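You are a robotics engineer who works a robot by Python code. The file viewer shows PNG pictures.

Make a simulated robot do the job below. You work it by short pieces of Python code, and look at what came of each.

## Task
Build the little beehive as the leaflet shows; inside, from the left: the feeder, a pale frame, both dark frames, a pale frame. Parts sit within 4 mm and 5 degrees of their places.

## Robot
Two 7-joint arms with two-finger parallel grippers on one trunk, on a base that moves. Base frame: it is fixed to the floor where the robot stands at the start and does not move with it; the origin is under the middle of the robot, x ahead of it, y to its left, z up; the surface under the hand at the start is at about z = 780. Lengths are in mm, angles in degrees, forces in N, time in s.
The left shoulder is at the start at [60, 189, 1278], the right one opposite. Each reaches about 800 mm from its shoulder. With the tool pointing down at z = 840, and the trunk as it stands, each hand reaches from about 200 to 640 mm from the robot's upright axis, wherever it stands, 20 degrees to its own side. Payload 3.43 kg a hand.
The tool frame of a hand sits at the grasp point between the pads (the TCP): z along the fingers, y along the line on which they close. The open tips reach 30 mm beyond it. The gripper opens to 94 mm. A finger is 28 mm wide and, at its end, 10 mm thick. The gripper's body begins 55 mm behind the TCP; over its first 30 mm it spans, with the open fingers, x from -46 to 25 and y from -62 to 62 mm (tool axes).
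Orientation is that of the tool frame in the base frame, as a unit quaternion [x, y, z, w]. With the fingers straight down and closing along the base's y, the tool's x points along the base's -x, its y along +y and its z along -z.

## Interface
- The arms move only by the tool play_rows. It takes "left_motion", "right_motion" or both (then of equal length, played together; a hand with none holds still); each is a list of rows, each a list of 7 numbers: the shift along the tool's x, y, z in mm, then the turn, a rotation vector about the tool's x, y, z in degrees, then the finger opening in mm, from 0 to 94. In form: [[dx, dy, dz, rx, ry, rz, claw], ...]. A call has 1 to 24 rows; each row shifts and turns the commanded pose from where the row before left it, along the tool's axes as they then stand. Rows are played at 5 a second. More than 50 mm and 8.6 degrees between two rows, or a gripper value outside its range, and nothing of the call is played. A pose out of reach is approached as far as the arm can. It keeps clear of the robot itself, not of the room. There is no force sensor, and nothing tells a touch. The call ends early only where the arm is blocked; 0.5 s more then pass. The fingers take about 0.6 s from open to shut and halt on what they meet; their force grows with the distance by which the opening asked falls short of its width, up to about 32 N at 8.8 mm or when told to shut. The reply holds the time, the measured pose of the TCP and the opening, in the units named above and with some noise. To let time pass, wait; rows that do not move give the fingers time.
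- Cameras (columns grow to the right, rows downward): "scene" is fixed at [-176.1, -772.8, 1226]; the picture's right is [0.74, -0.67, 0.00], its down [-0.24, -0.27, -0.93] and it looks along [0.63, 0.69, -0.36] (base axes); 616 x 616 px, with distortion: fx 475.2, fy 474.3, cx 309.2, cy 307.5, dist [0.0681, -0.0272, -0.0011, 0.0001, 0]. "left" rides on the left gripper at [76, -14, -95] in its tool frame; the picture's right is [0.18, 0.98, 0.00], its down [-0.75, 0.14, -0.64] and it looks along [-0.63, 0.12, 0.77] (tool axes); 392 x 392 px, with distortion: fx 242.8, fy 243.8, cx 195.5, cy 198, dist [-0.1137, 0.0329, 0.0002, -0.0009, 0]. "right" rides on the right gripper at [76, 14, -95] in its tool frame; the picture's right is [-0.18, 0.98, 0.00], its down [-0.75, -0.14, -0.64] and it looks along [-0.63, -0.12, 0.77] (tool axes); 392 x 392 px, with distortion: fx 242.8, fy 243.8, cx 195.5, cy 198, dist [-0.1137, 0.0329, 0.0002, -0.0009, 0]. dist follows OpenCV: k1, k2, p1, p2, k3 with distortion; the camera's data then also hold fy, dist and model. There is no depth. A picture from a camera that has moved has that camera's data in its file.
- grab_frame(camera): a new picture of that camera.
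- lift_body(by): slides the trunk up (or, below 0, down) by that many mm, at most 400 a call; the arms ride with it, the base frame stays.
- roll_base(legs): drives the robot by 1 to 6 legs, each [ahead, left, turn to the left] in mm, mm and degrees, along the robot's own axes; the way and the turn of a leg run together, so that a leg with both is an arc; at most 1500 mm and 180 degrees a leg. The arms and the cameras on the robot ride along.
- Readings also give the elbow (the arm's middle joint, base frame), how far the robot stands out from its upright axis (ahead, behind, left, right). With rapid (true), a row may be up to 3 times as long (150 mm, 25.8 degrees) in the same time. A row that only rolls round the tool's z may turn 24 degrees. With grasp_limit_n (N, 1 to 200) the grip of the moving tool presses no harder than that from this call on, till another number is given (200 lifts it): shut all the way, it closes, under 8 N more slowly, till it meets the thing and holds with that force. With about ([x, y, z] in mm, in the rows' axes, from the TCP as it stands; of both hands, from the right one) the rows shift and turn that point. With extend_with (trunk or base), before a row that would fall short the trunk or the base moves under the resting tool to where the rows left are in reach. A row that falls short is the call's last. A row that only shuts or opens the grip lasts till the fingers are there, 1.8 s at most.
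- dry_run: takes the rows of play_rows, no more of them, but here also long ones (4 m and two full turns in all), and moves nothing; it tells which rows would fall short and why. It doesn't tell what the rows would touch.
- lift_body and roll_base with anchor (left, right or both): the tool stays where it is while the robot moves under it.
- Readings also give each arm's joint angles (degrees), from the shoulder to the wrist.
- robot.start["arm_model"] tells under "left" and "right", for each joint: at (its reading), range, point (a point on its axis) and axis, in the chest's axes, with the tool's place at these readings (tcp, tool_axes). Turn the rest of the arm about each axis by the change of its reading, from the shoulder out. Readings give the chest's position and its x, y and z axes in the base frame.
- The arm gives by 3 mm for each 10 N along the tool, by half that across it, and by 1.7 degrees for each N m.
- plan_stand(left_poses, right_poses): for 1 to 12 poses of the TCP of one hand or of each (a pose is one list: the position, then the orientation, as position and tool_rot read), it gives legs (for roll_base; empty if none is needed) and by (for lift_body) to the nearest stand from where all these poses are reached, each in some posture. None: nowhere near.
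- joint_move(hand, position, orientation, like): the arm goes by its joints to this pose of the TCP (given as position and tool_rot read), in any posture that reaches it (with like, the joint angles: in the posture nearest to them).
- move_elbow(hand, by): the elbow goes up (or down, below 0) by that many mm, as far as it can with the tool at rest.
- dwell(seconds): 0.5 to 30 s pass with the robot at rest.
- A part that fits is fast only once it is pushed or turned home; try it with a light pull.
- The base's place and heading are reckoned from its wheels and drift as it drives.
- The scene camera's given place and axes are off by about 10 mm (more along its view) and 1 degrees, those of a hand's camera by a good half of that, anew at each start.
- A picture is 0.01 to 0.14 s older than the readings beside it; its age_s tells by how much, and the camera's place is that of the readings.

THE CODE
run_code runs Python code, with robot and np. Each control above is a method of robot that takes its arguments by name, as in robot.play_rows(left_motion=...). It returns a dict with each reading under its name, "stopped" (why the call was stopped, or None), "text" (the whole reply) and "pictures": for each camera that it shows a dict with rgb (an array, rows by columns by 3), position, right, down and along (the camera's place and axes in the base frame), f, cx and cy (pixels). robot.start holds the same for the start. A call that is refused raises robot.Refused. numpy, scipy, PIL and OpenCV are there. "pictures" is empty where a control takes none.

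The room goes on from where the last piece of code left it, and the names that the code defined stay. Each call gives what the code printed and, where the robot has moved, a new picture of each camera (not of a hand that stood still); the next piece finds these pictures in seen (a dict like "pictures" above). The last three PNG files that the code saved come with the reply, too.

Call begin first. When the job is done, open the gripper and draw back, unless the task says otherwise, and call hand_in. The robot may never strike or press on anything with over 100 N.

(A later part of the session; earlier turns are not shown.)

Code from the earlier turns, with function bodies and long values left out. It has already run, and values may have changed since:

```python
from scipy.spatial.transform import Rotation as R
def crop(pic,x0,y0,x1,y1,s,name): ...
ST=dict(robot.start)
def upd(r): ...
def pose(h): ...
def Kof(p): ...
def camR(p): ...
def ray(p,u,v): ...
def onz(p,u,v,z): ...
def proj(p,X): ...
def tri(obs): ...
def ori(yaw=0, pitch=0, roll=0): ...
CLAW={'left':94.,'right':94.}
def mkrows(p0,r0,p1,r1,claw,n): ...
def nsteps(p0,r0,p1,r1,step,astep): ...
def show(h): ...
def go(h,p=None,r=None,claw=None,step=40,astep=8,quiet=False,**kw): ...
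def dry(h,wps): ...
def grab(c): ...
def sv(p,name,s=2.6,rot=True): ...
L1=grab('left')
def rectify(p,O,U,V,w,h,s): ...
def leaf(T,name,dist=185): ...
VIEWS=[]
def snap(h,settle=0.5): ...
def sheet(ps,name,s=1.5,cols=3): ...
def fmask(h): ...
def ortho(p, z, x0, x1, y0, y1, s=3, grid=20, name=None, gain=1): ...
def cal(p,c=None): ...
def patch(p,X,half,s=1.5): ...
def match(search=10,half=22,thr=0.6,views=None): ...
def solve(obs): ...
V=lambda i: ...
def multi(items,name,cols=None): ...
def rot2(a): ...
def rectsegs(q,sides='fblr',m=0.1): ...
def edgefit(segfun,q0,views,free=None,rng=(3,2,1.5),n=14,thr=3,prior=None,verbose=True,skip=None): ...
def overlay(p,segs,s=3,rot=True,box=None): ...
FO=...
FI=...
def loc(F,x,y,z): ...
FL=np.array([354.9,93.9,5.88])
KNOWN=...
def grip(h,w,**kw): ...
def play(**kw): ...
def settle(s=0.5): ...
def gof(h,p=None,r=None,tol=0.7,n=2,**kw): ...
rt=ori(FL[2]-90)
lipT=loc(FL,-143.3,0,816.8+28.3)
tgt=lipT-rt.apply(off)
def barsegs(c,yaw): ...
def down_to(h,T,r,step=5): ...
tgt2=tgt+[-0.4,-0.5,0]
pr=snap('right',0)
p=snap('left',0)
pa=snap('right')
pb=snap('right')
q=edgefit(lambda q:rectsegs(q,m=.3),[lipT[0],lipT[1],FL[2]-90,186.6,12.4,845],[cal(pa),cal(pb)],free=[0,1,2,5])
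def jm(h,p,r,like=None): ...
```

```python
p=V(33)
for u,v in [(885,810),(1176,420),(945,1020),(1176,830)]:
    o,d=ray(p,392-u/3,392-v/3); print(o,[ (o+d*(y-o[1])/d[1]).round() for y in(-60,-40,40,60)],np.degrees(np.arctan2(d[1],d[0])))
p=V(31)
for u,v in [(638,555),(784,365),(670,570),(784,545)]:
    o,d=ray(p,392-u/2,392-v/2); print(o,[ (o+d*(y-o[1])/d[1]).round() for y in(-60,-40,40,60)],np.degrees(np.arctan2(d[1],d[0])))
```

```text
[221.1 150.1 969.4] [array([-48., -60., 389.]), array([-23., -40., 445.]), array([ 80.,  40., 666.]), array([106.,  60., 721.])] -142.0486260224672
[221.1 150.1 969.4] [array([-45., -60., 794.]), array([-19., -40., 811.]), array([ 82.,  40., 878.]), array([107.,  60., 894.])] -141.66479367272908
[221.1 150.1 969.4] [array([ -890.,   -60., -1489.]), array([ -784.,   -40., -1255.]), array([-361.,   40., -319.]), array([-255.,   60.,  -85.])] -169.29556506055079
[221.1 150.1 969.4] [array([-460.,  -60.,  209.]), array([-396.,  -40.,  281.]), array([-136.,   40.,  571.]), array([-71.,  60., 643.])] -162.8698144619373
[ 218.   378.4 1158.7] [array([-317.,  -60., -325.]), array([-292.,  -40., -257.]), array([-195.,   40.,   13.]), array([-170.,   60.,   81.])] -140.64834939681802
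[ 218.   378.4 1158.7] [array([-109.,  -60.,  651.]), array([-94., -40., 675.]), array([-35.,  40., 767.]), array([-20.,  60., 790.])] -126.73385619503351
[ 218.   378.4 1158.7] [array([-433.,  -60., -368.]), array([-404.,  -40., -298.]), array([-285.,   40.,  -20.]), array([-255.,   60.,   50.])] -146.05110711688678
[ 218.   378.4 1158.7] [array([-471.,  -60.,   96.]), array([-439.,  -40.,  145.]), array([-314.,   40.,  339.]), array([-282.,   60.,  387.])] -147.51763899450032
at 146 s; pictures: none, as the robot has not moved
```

```python
r=upd(robot.roll_base(legs=[[90,0,0]])); print(r['text'])
i0=len(VIEWS)
go('left',[420,200,1150],ori()); go('left',[370,110,1070],ori(0,-10)); snap('left')
go('left',[450,100,1070],ori(0,-5)); snap('left')
go('left',[600,100,1130],ori(0,0)); snap('left')
go('left',[660,60,1120],ori(0,8)); snap('left')
go('left',[660,165,1100],ori(0,5)); snap('left')
go('right',[640,-200,1150],ori(0,5)); go('right',[650,-60,1110],ori(0,5)); snap('right')
sheet(VIEWS[i0:],'a.png',1.3)
```

```text
time_s: 147.3
left_position: [424.0, 330.3, 1147.6]
left_tool_rot: [0.0, 1.0, 0.0, -0.002]
left_grip_width: 94.1
left_joint angles: [27.7, 11.6, 40.9, 107.7, -0.2, 19.9, -27.5]
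left_elbow: [312.0, 273.2, 1601.9]
right_position: [495.9, -201.1, 1178.0]
right_tool_rot: [0.001, 1.0, 0.0, -0.002]
right_grip_width: 93.5
right_joint angles: [2.0, 35.8, -5.2, 126.9, 0.1, 22.5, -2.1]
right_elbow: [353.3, -195.4, 1621.5]
trunk travel left (down, up): [-946.0, 44.0]
robot x, y, heading: [91.0, 0.3, -0.2]
stands out: [450.0, 230.0, 392.0, 262.0]
chest position: [97.8, 1.1, 1373.4]
chest axes: [[1.0, -0.0003, -0.0043], [0.0003, 1.0, -0.0004], [0.0043, 0.0004, 1.0]]
  . left 4 rows -> [ 419.3  199.6 1155.4] err [-0.7 -0.4  5.4] ang [0.1 0.1 0.1] t 148.6 chest 1373.3 j56 [-0.4, 16.2]
left [ 419.3  199.6 1155.4] z [-0.002, 0.002, -1.0] y [-0.002, 1.0, 0.002] w 94.1 j [2.3, 5.8, 42.9, 115.1, -0.4, 16.2, -1.8] t 148.6
  . left 4 rows -> [ 372.8  111.2 1066.4] err [ 2.8  1.2 -3.6] ang [-0.2 -0.4  0. ] t 150.6 chest 1373.3 j56 [14.6, 12.1]
left [ 372.8  111.2 1066.4] z [-0.167, -0.004, -0.986] y [-0.0, 1.0, -0.004] w 94.1 j [-16.8, 20.8, 51.2, 105.5, 14.6, 12.1, 2.4] t 150.6
view 38 left [ 372.6  111.2 1066.3]
  . left 2 rows -> [ 450.6   96.9 1072.2] err [ 0.6 -3.1  2.2] ang [ 0.4  0.  -0.4] t 152.0 chest 1373.2 j56 [3.4, 17.3]
left [ 450.6   96.9 1072.2] z [-0.088, 0.008, -0.996] y [0.006, 1.0, 0.008] w 94.1 j [-16.5, 27.9, 42.7, 97.0, 3.4, 17.3, 13.0] t 152.0
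view 39 left [ 450.3   98.5 1072.1]
  . left 5 rows -> [ 597.8  102.7 1130. ] err [-2.2  2.7  0. ] ang [-0.3  0.1  0.1] t 154.1 chest 1374.5 j56 [0.7, 37.6]
left [ 597.8  102.7 1130. ] z [-0.002, -0.006, -1.0] y [-0.002, 1.0, -0.006] w 94.1 j [-10.8, 38.7, 27.8, 75.8, 0.7, 37.6, 10.5] t 154.1
view 40 left [ 598.   102.7 1129.6]
  . left 2 rows -> [ 657.2   59.1 1121.4] err [-2.8 -0.9  1.4] ang [0.1 0.2 0.2] t 155.6 chest 1374.5 j56 [-3.7, 36.6]
left [ 657.2   59.1 1121.4] z [0.136, 0.002, -0.991] y [-0.004, 1.0, 0.002] w 94.1 j [-15.2, 48.6, 23.4, 63.8, -3.7, 36.6, 18.2] t 155.6
view 41 left [ 657.3   58.6 1121. ]
  . left 3 rows -> [ 660.6  163.6 1097. ] err [ 0.6 -1.4 -3. ] ang [ 0.1 -0.2 -0.6] t 157.3 chest 1373.3 j56 [-0.5, 35.5]
left [ 660.6  163.6 1097. ] z [0.09, 0.002, -0.996] y [0.01, 1.0, 0.002] w 94.1 j [-3.0, 50.1, 24.5, 64.5, -0.5, 35.5, 2.9] t 157.3
view 42 left [ 660.8  163.7 1096.9]
  . right 4 rows -> [ 639.6 -198.9 1149.6] err [-0.4  1.1 -0.4] ang [ 0.   0.1 -0.1] t 159.7 chest 1375.2 j56 [0.0, 33.4]
right [ 639.6 -198.9 1149.6] z [0.086, -0.0, -0.996] y [0.002, 1.0, 0.0] w 93.5 j [1.2, 56.1, -9.2, 94.6, 0.0, 33.4, -1.1] t 159.7
  . right 4 rows -> [ 650.8  -58.1 1108.2] err [ 0.8  1.9 -1.8] ang [-0.1  0.1 -0.1] t 161.0 chest 1375.2 j56 [-2.6, 35.1]
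right [ 650.8  -58.1 1108.2] z [0.086, -0.002, -0.996] y [0.002, 1.0, -0.002] w 93.5 j [-15.3, 65.0, -8.2, 83.3, -2.6, 35.1, 17.5] t 161.0
view 43 right [ 651.1  -58.1 1108.3]
at 162 s; pictures: scene, right, left, a.png
```

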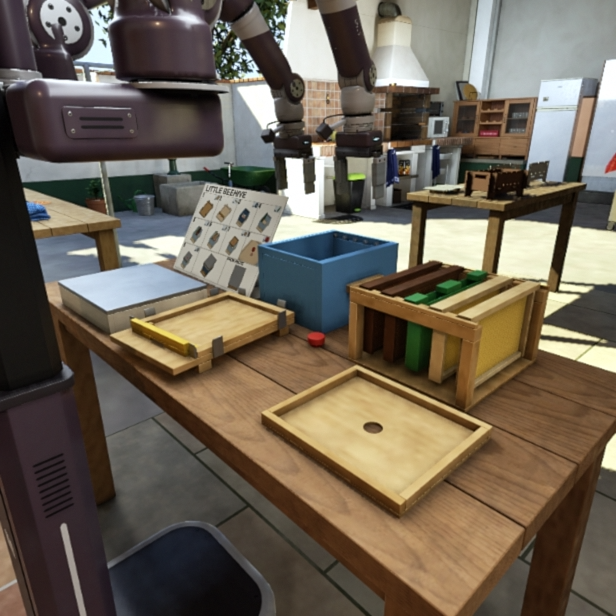

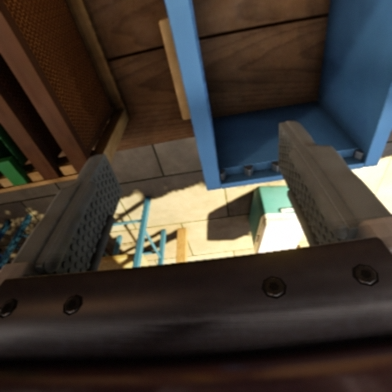

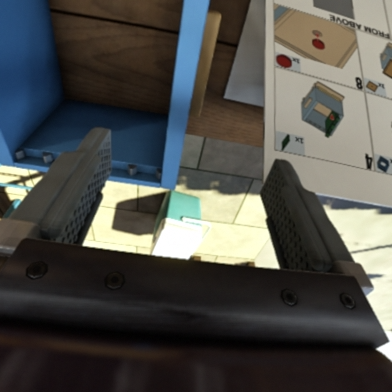

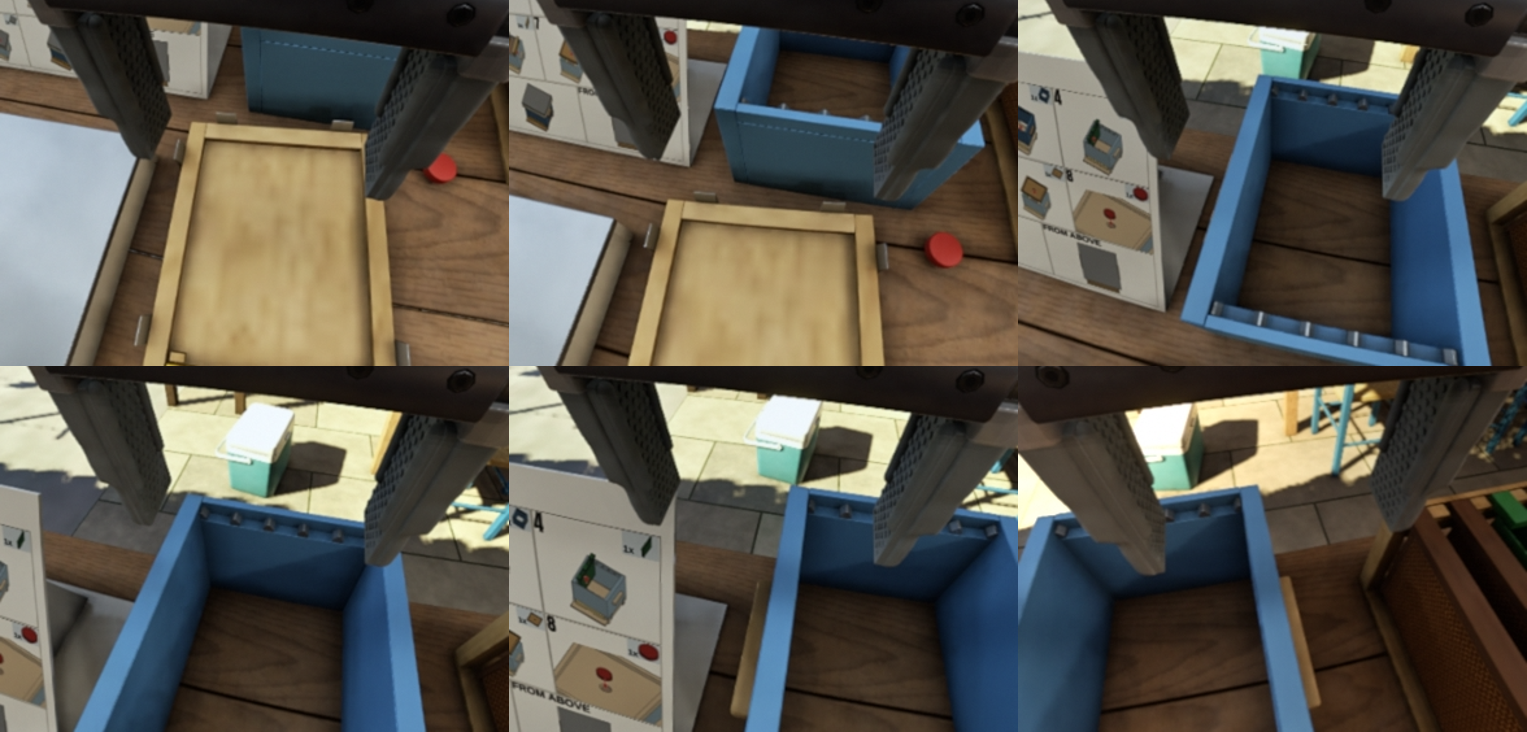

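```python
print('floor'); FO2=edgefit(lambda q:rectsegs(q,'blr'),FO,[V(38),V(39)],free=[0,1,2],rng=(4,2,1.5))
FI2=edgefit(lambda q:rectsegs(q,'blr'),FI,[V(38),V(39)],free=[0,1,2],rng=(4,2,1.5))
multi([ortho(V(i),942,500,840,-110,260,2,20) for i in (40,41,42,43)],'a.png',2)
```

```text
floor
[353.65, 93.74, 5.78, 270.0, 229.51, 828.89] n 63 med px 0.19
[354.02, 93.69, 5.75, 230.0, 190.2, 828.44] n 66 med px 0.18
at 162 s; pictures: a.png
```

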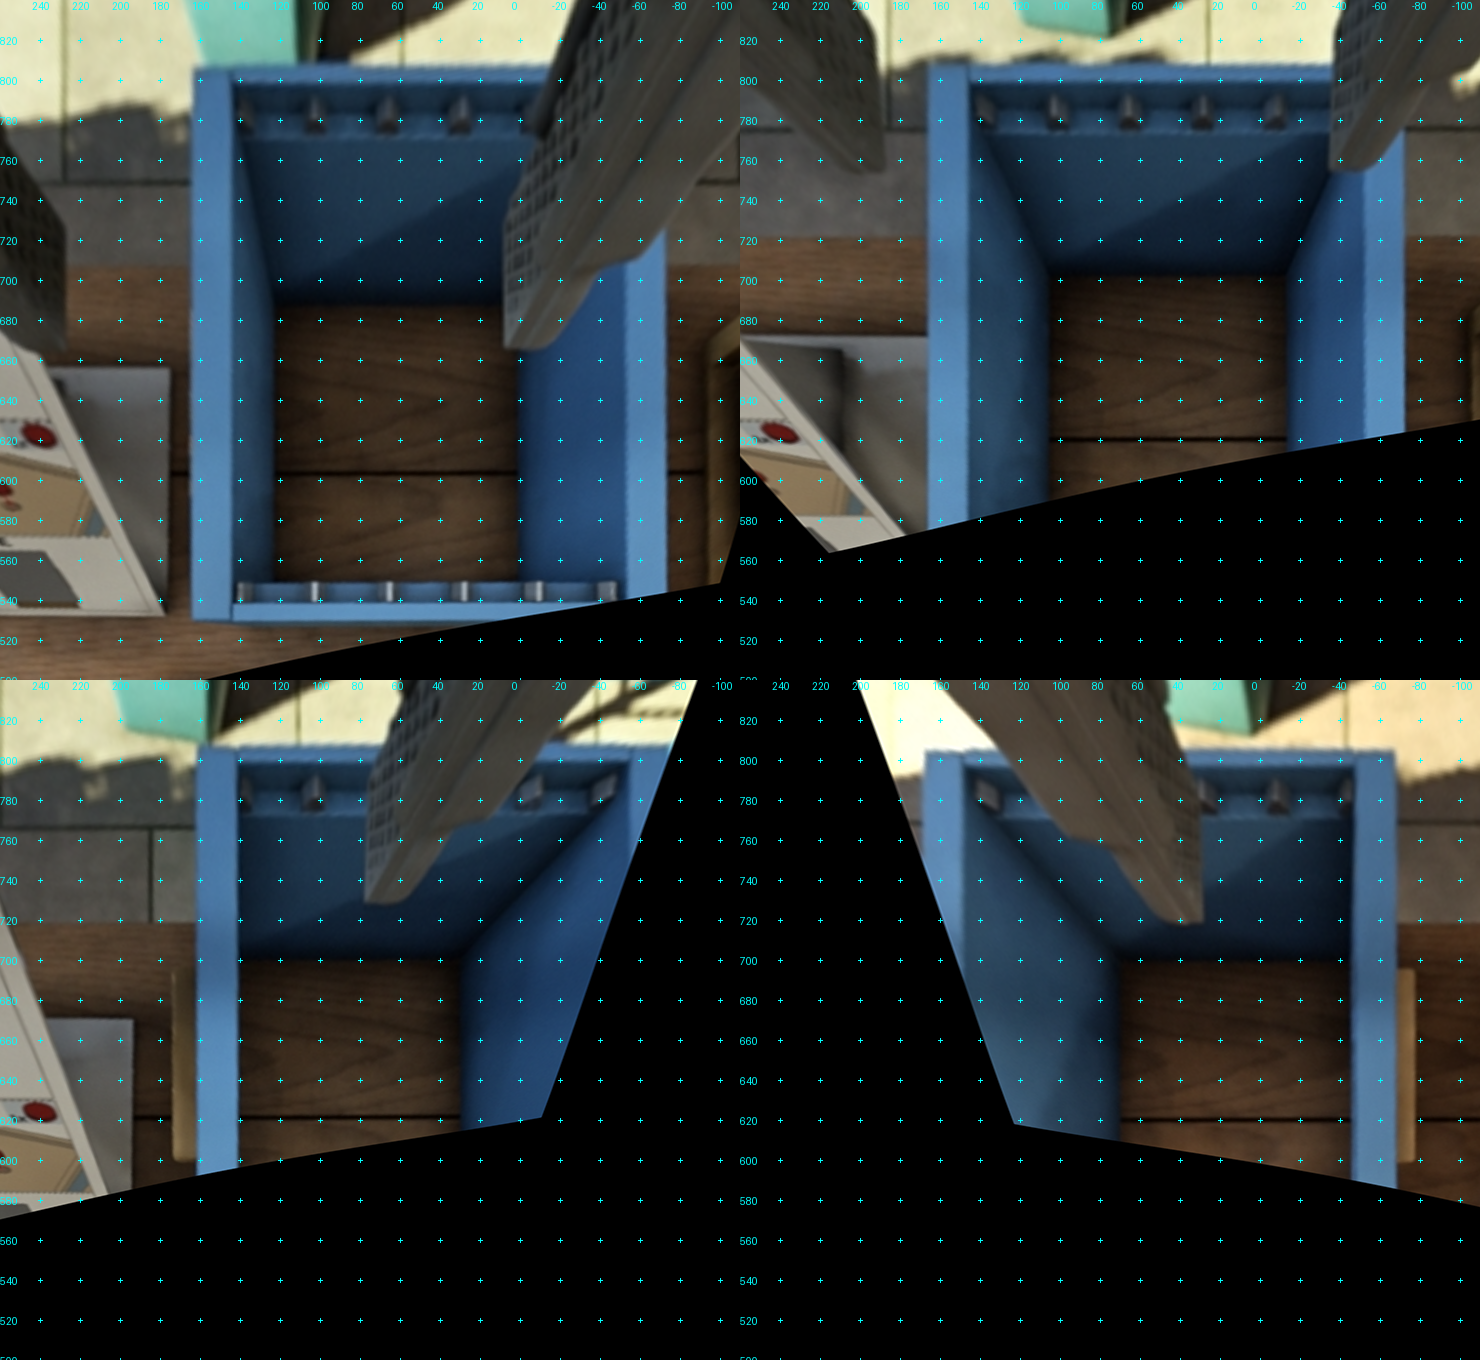

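```python
vs=[V(i) for i in (39,40,41,42,43)]
BX=edgefit(rectsegs,[665,47,0,270,230,949],vs,rng=(4,2,1.5))
BI=edgefit(lambda q:rectsegs(q,'lr'),[665,47,0,230,190,949],vs,free=[1,2,4,5])
print('leaflet edge'); LE=edgefit(lambda q:[(np.array([545+q[2],q[0],790]),np.array([688+q[3],q[1],1040]))],[226,226,0,0],vs,rng=(6,3,2))
def pick(p,z,xy): return proj(p,[xy[0],xy[1],z])[0]
print('handle L', tri([(V(42),*pick(V(42),942,(600,174))),(cal(dict(L1,hand='left')),392-1060/3,392-1020/3)]))
multi([overlay(p,rectsegs(BX,m=0)+[(np.array([545+LE[2],LE[0],790]),np.array([688+LE[3],LE[1],1040]))],2) for p in (V(40),V(42))],'a.png')
ortho(V(40),940,520,580,-70,170,6,10,'b.png',gain=1.3)
```

```text
[664.34, 47.14, 0.02, 269.43, 229.16, 951.2] n 125 med px 0.34
[665.0, 47.44, 0.02, 230.0, 188.81, 953.81] n 74 med px 0.26
leaflet edge
[223.8, 221.0, -7.99, -6.89] n 38 med px 0.17
handle L (array([602.7, 176.9, 876.5]), [4.6, 4.6])
at 162 s; pictures: a.png, b.png
```

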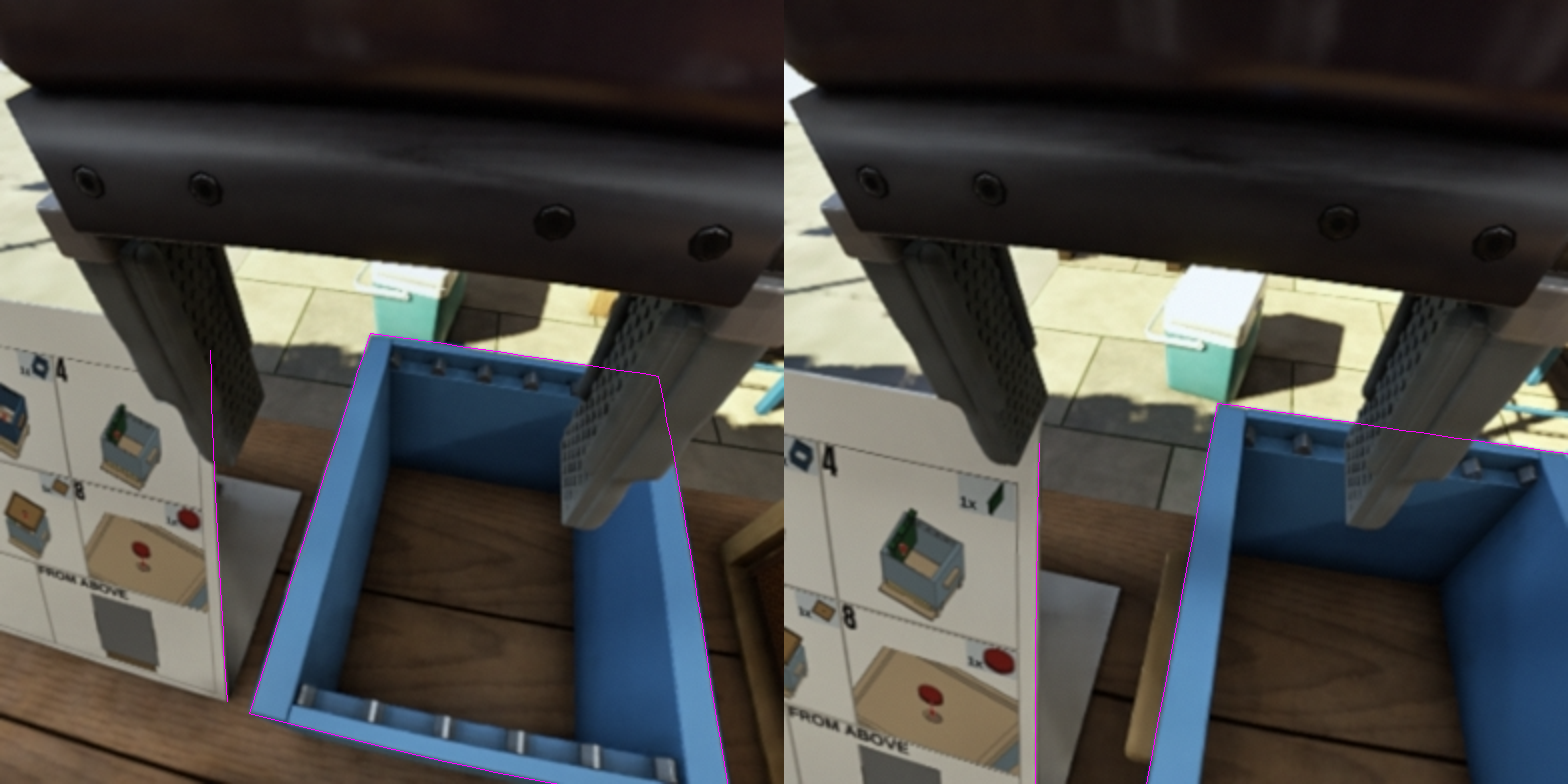

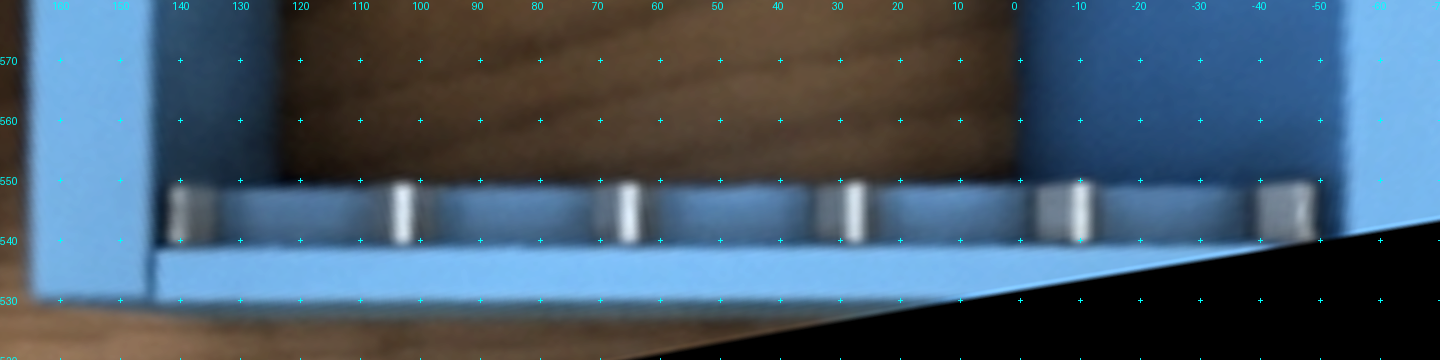

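```python
FL=np.array([353.8,93.7,5.8])
def boxhands(F,z,hw=105): return {'left':(loc(F,0,hw,z),ori(F[2])),'right':(loc(F,0,-hw,z),ori(F[2]))}
path=[(BX[:3],1010),(BX[:3],941),(BX[:3],1026),([460,47,0],1026),(FL,1026),(FL,988)]
for h in('left','right'): dry(h,[boxhands(F,z)[h] for F,z in path])
def go2(T,step=30,astep=5,claw=None,frm=None,**kw):
    frm=frm or {h:pose(h) for h in T}
    if claw is not None:
        for h in T: CLAW[h]=claw
    n=max(nsteps(*frm[h],*T[h],step,astep) for h in T)
    rows={h:mkrows(*frm[h],*T[h],CLAW[h],n) for h in T}
    for i in range(0,n,24):
        res=play(**{h+'_motion':rows[h][i:i+24] for h in T},**kw)
        if res['stopped']: break
    return res
go('left',[650,140,1100],ori(),claw=46)
H=boxhands(BX[:3],1090); go2(H,claw=46)
settle(); pl=snap('left',0); pr=snap('right',0)
multi([overlay(cal(p),rectsegs(BX,m=0),2) for p in (pl,pr)],'a.png'); crop(grab('scene'),230,80,420,340,5,'b.png')
```

```text
every row is in reach
every row is in reach
  . left 1 rows -> [ 650.6  136.8 1102. ] err [ 0.6 -3.2  2. ] ang [-0.2 -0.   0.5] t 163.2 chest 1373.9 j56 [0.3, 43.3]
left [ 650.6  136.8 1102. ] z [0.0, -0.004, -1.0] y [-0.008, 1.0, -0.004] w 45.4 j [-5.9, 52.1, 22.1, 62.3, 0.3, 43.3, 6.1] t 163.2
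  . left 2 rows -> [ 667.7  153.8 1090.4] err [3.4 1.7 0.4] ang [ 0.2 -0.2 -0. ] t 164.9 chest 1373.9 j56 [-0.3, 44.8]
  . right 2 rows -> [ 662.2  -57.2 1090.5] err [-2.2  0.7  0.5] ang [-0.5 -0.1  0.2] t 164.9 chest 1373.9 j56 [-0.6, 45.1]
view 44 left [ 667.8  154.1 1090.2]
view 45 right [ 662.4  -57.2 1090.4]
at 165 s; pictures: scene, right, left, a.png, b.png
```

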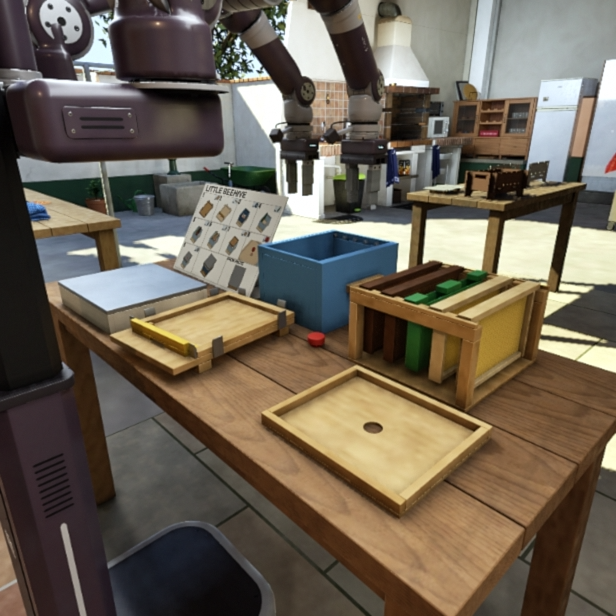

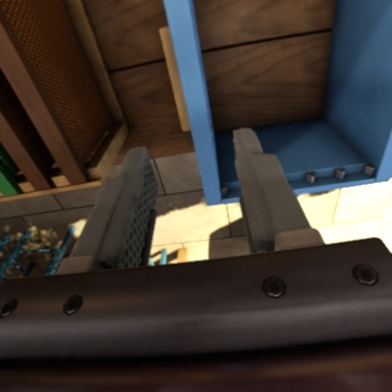

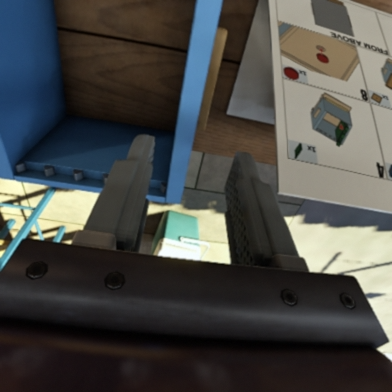

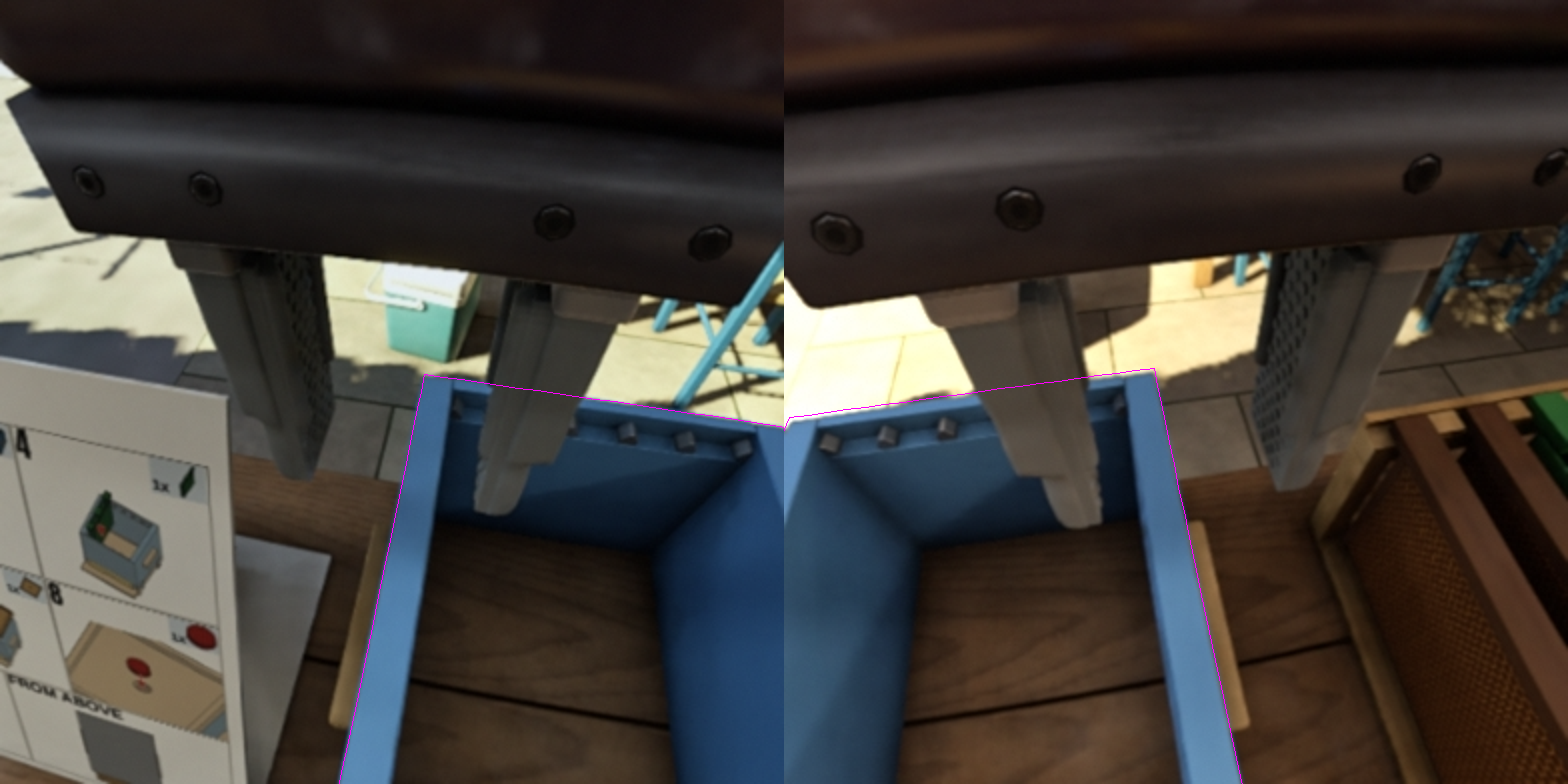

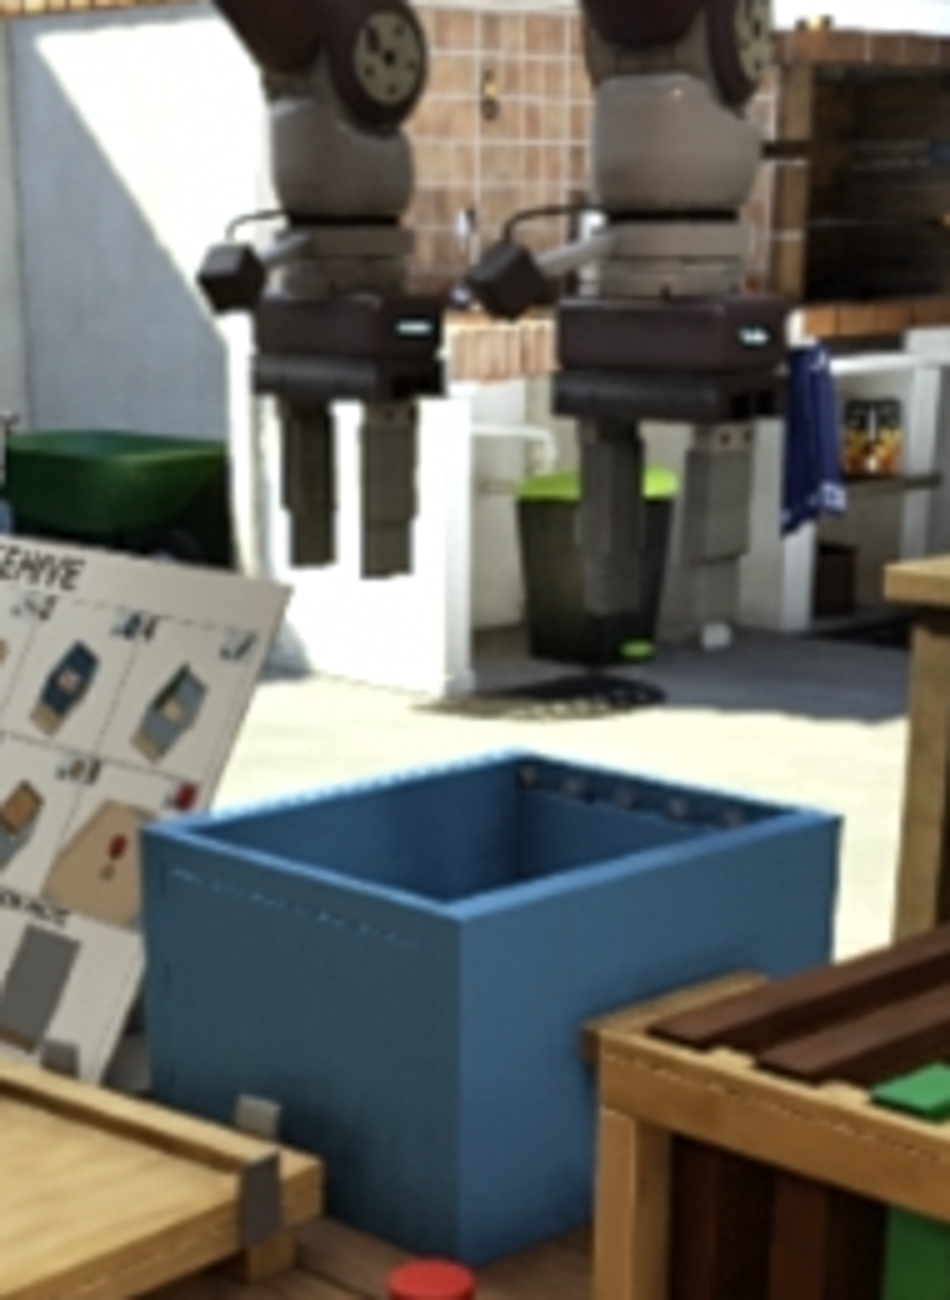

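```python
go2(boxhands(BX[:3],998),step=15); settle()
pl=snap('left',0); pr=snap('right',0)
q=edgefit(lambda q:rectsegs(q,'blr'),BX,[cal(pl),cal(pr)],free=[0,1,2],rng=(5,3,2))
multi([overlay(cal(p),rectsegs(BX,m=0),2) for p in (pl,pr)],'a.png')
```

```text
. left 7 rows -> [662.5 152.6 997.2] err [-1.8  0.5 -0.8] ang [ 0.2  0.  -0.1] t 167.3 chest 1373.9 j56 [-0.3, 40.0]
  . right 7 rows -> [667.2 -59.  997.7] err [ 2.8 -1.1 -0.3] ang [0.1 0.5 0.2] t 167.3 chest 1373.9 j56 [0.4, 42.7]
view 46 left [662.7 152.6 997.2]
view 47 right [667.4 -58.9 997.7]
[664.38, 47.55, -0.48, 269.43, 229.16, 951.2] n 17 med px 0.74
at 168 s; pictures: scene, right, left, a.png
```

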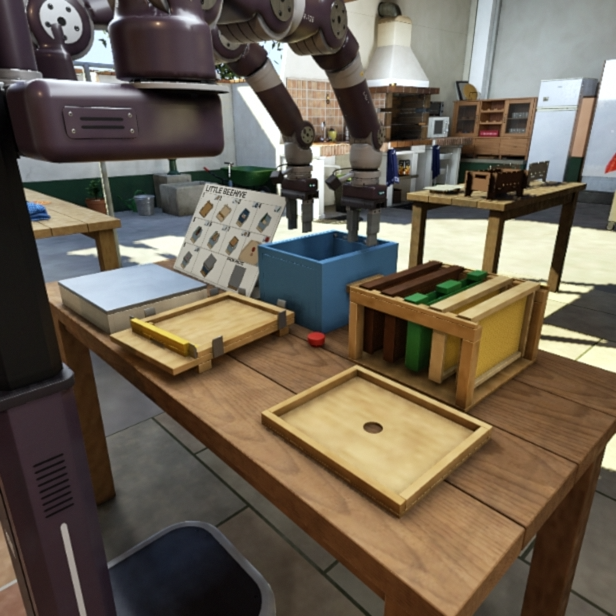

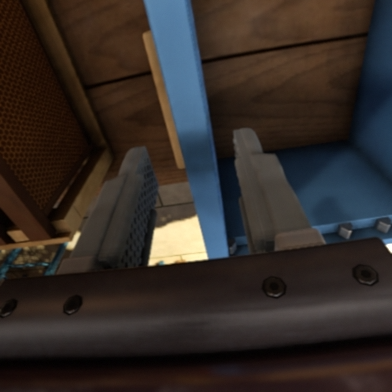

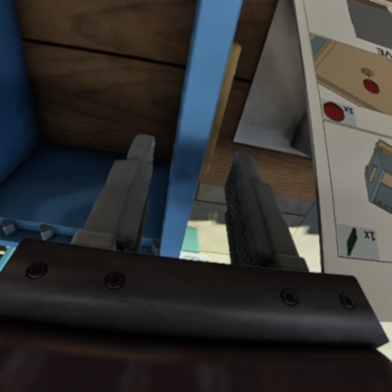

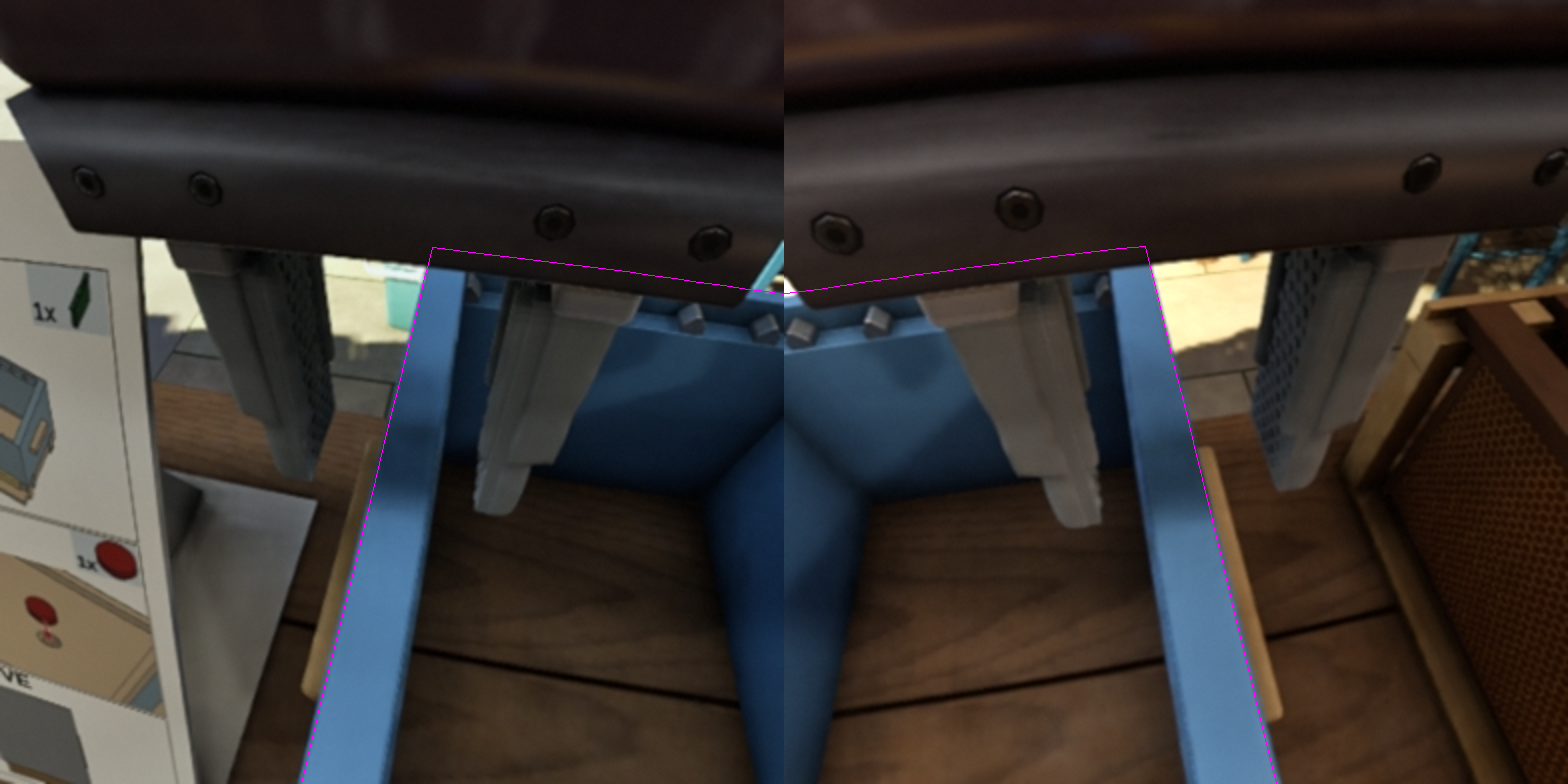

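```python
go2(boxhands(BX[:3],942),step=12); settle()
go2(boxhands(BX[:3],942)); settle(); show('left'); show('right')
def grip2(w,**kw):
    CLAW['left']=CLAW['right']=w; z=[[0,0,0,0,0,0,w]]*2; r=play(left_motion=z,right_motion=z,**kw); return r
grip2(0); settle(); show('left'); show('right')
G0={h:pose(h) for h in('left','right')}
GB=(snap('left',0),snap('right',0))
def rigid(G,F0,F1,dz):
    Q=R.from_euler('z',F1[2]-F0[2],degrees=True)
    return {h:(np.r_[F1[:2],dz]+Q.apply(G[h][0]-np.r_[F0[:2],0]),Q*G[h][1]) for h in G}
CUR=G0
def carry(F,dz,**kw):
    global CUR
    T=rigid(G0,F00,np.array(F,float),dz); r=go2(T,frm=CUR,**kw); CUR=T; settle()
    for h in T: print(h,pose(h)[0],'vs nominal',pose(h)[0]-T[h][0],np.degrees((pose(h)[1]*T[h][1].inv()).as_rotvec()),ST[h+'_grip_width'])
    return r
F00=BX[:3].copy()
carry(F00,25,step=6)
```

```text
. left 5 rows -> [664.5 153.4 941.7] err [ 0.2  1.3 -0.3] ang [-0.2  0.5 -0.1] t 169.7 chest 1373.9 j56 [0.4, 40.9]
  . right 5 rows -> [663.4 -58.4 944.4] err [-1.  -0.5  2.4] ang [ 0.1 -0.2 -0.2] t 169.7 chest 1373.9 j56 [0.2, 41.7]
  . left 1 rows -> [664.  152.8 942.4] err [-0.3  0.7  0.4] ang [-0.2 -0.3 -0.1] t 171.5 chest 1373.9 j56 [0.3, 39.7]
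  . right 1 rows -> [665.4 -58.8 941.8] err [ 1.  -0.9 -0.2] ang [ 0.1 -0.1  0.2] t 171.5 chest 1373.9 j56 [0.2, 42.6]
left [663.9 152.8 942.4] z [0.006, -0.004, -1.0] y [0.002, 1.0, -0.004] w 45.4 j [-4.0, 83.0, 16.2, 40.7, 0.3, 39.7, 3.8] t 172.0
right [665.3 -58.8 941.7] z [0.002, 0.0, -1.0] y [-0.004, 1.0, -0.0] w 46.3 j [-14.3, 97.1, -8.3, 48.4, 0.2, 42.6, 14.0] t 172.0
  . left 2 rows -> [663.8 152.7 942.1] err [-0.1 -0.1 -0.3] ang [-0.   0.1  0.1] t 172.8 chest 1373.9 j56 [0.2, 39.8]
  . right 2 rows -> [665.6 -57.7 940.6] err [ 0.3  1.1 -1.1] ang [-0.   0.1  0. ] t 172.8 chest 1373.9 j56 [0.1, 42.9]
left [663.8 152.7 942.1] z [0.004, -0.004, -1.0] y [0.0, 1.0, -0.004] w 24.7 j [-4.1, 83.1, 16.1, 40.5, 0.2, 39.9, 3.9] t 173.3
right [665.6 -57.7 940.6] z [0.0, 0.0, -1.0] y [-0.002, 1.0, 0.0] w 24.3 j [-14.3, 97.3, -8.4, 48.1, 0.1, 42.8, 14.3] t 173.3
view 48 left [663.8 152.7 942.1]
view 49 right [665.6 -57.7 940.6]
  . left 5 rows -> [664.  152.6 967.3] err [ 0.2 -0.1  0.2] ang [ 0.2  0.1 -0.1] t 174.8 chest 1372.7 j56 [-0.1, 39.3]
  . right 5 rows -> [664.7 -57.3 965.9] err [-0.9  0.4  0.3] ang [0.2 0.  0. ] t 174.8 chest 1372.7 j56 [0.4, 41.1]
left [664.2 152.6 967.2] vs nominal [ 0.4 -0.1  0.1] [ 0.2  0.1 -0.1] 24.7
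right [664.8 -57.3 965.6] vs nominal [-0.8  0.4  0. ] [ 0.2  0.2 -0.2] 24.3
at 175 s; pictures: scene, right, left
```

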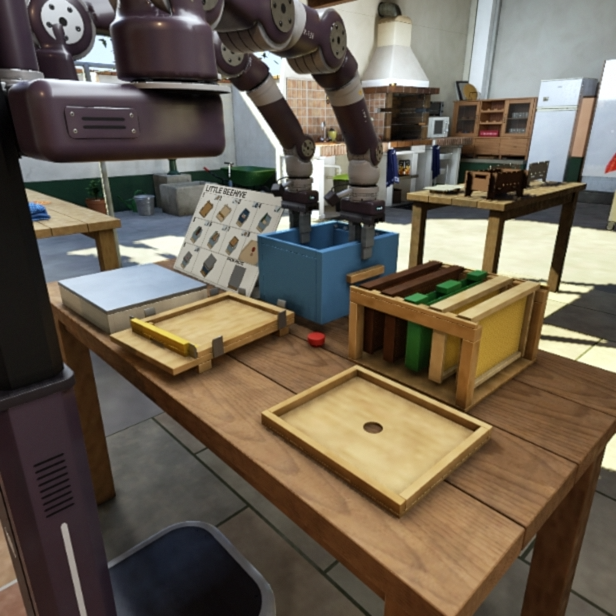

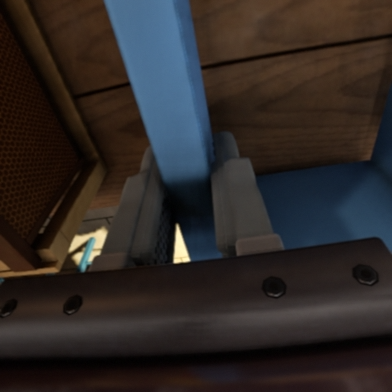

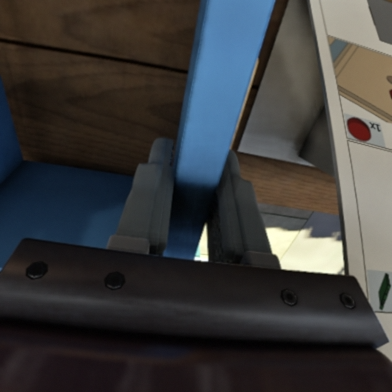

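```python
carry(F00,90,step=15)
carry([470,47,0],90,step=20)
carry(FL,90,step=15,astep=1.5)
pl=snap('left',0); pr=snap('right',0)
multi([overlay(cal(p),rectsegs([*FL,270,230,828.7],m=0)+rectsegs([*FL,230,190,828.7],m=0),2) for p in (pl,pr)],'a.png'); crop(grab('scene'),100,170,340,390,5,'b.png')
```

```text
. left 5 rows -> [ 664.7  152.1 1030.8] err [ 0.4 -0.2 -1.4] ang [-0.2  0.1 -0.2] t 176.7 chest 1372.7 j56 [0.3, 41.0]
  . right 5 rows -> [ 663.4  -57.5 1029.9] err [-1.7  0.1 -0.7] ang [-0.1 -0.1 -0.2] t 176.7 chest 1372.7 j56 [0.1, 41.8]
left [ 664.8  152.5 1031. ] vs nominal [ 1.  -0.2 -1.1] [ 0.   0.1 -0.3] 24.7
right [ 663.6  -57.1 1030.4] vs nominal [-2.   0.6 -0.2] [-0.1  0.1 -0.5] 24.3
  . left 10 rows -> [ 469.3  153.9 1034.5] err [-1.2  0.4  3.1] ang [-0.  -0.3 -0.1] t 179.6 chest 1378.1 j56 [1.4, 6.6]
  . right 10 rows -> [ 466.6  -57.7 1032.5] err [-2.6 -2.   1.7] ang [ 0.3  0.1 -0.3] t 179.6 chest 1378.1 j56 [3.6, 4.0]
left [ 469.7  153.9 1034.4] vs nominal [0.2 1.3 2.3] [ 0.1 -0.3 -0.6] 24.5
right [ 467.1  -57.6 1032.4] vs nominal [-4.1  0.2  1.8] [ 0.1  0.1 -0.8] 24.3
  . left 9 rows -> [ 342.4  199.5 1035.4] err [-0.9 -1.7  1.7] ang [ 0.1 -0.1  0.7] t 182.3 chest 1383.2 j56 [0.4, -15.0]
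  . right 9 rows -> [ 364.9   -9.8 1031.8] err [ 2.8 -1.  -0.9] ang [-0.1  0.2  0.7] t 182.3 chest 1383.2 j56 [-2.8, -7.9]
left [ 342.   199.1 1035.8] vs nominal [-0.6  0.4  3.7] [ 0.3 -0.3 -0.1] 24.4
right [ 364.5  -10.2 1032.1] vs nominal [-1.1  0.3  1.5] [-0.   0.2  0.1] 24.3
view 50 left [ 342.   199.1 1035.8]
view 51 right [ 364.5  -10.2 1032.1]
at 183 s; pictures: scene, right, left, a.png, b.png
```

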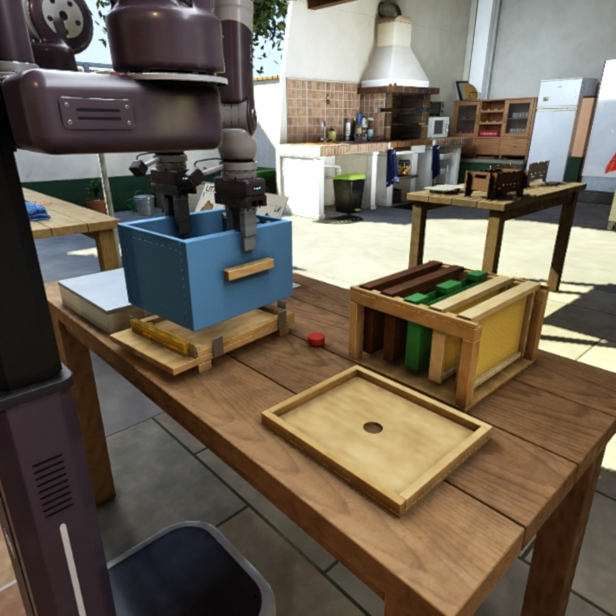

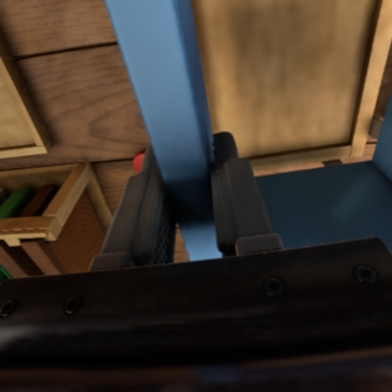

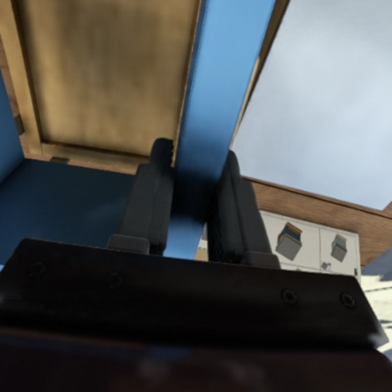

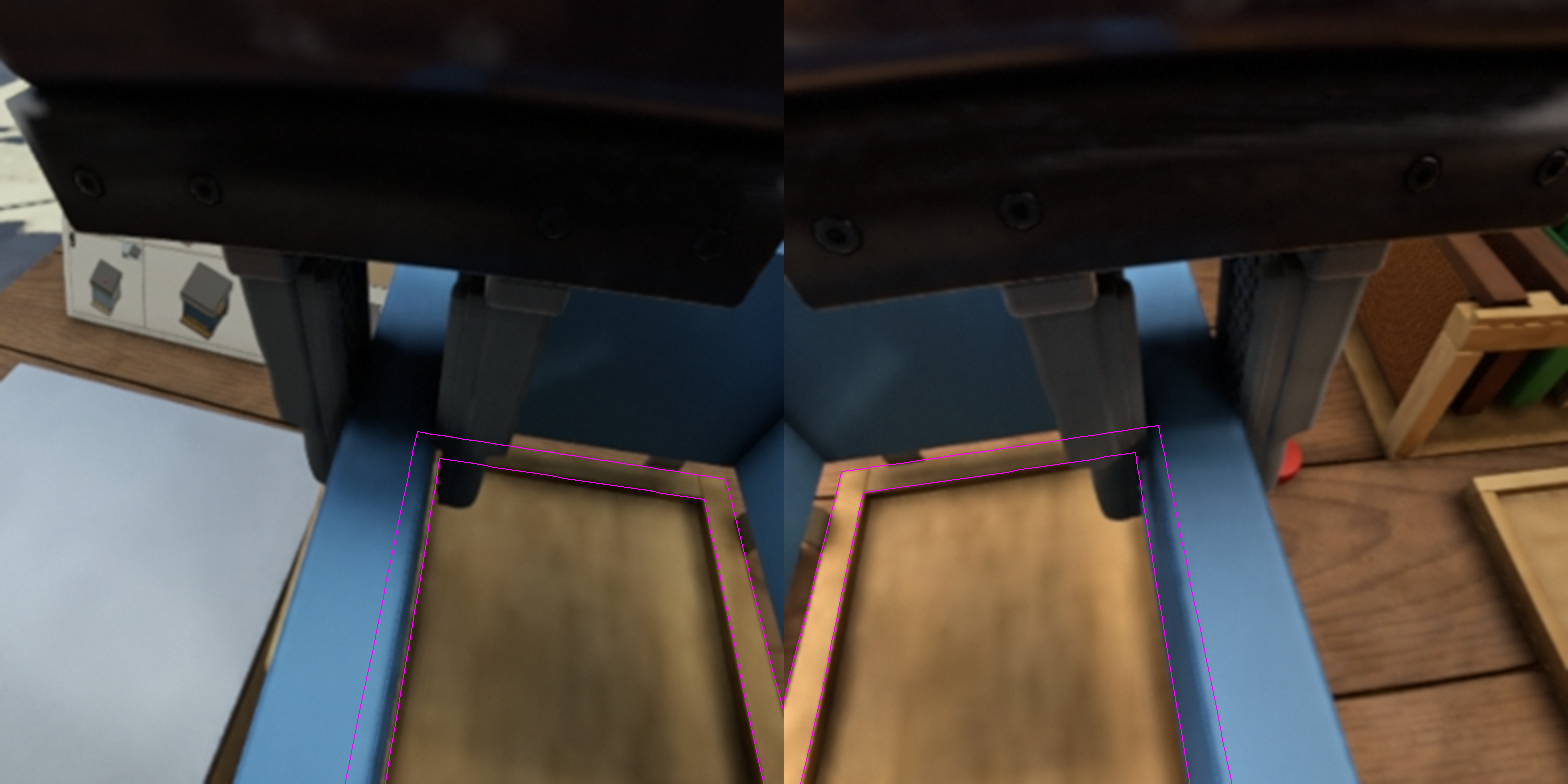

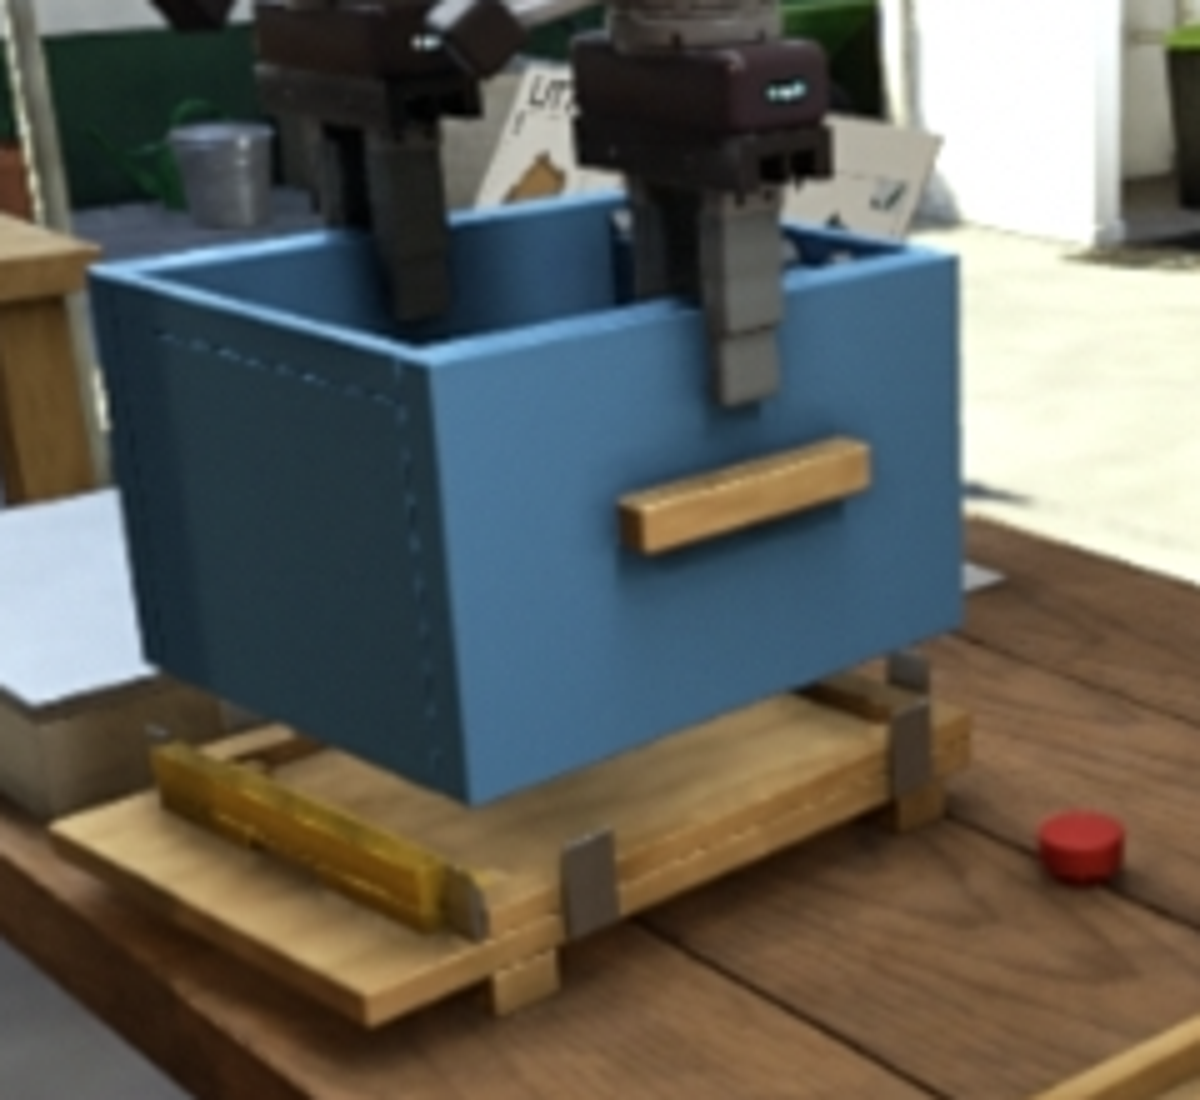

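```python
def boxbottom(pl,pr,z,guess):
    return edgefit(lambda q:rectsegs(q,'blr'),[*guess,230,190,z],[cal(pl),cal(pr)],free=[0,1,2],skip=lambda vi,si:(vi==0 and si==1) or (vi==1 and si==2),rng=(2.5,1.5),thr=2)
print('at grasp'); boxbottom(*GB,781.2,BX[:3])
q=boxbottom(pl,pr,873.8,FL)
f=edgefit(lambda q:rectsegs(q,'blr'),[*FL,230,190,828.7],[cal(pl),cal(pr)],free=[0,1,2],skip=lambda vi,si:(vi==0 and si==1) or (vi==1 and si==2),rng=(2.5,1.5))
multi([overlay(cal(p),rectsegs(q,m=0),3,box=(0,0,392,230)) for p in (pl,pr)],'a.png',1)
```

```text
at grasp
[665.15, 48.75, -0.09, 230.0, 190.0, 781.2] n 13 med px 0.13
[350.38, 95.77, 6.16, 230.0, 190.0, 873.8] n 19 med px 0.26
[354.0, 93.47, 6.13, 230.0, 190.0, 828.7] n 33 med px 0.51
at 183 s; pictures: a.png
```

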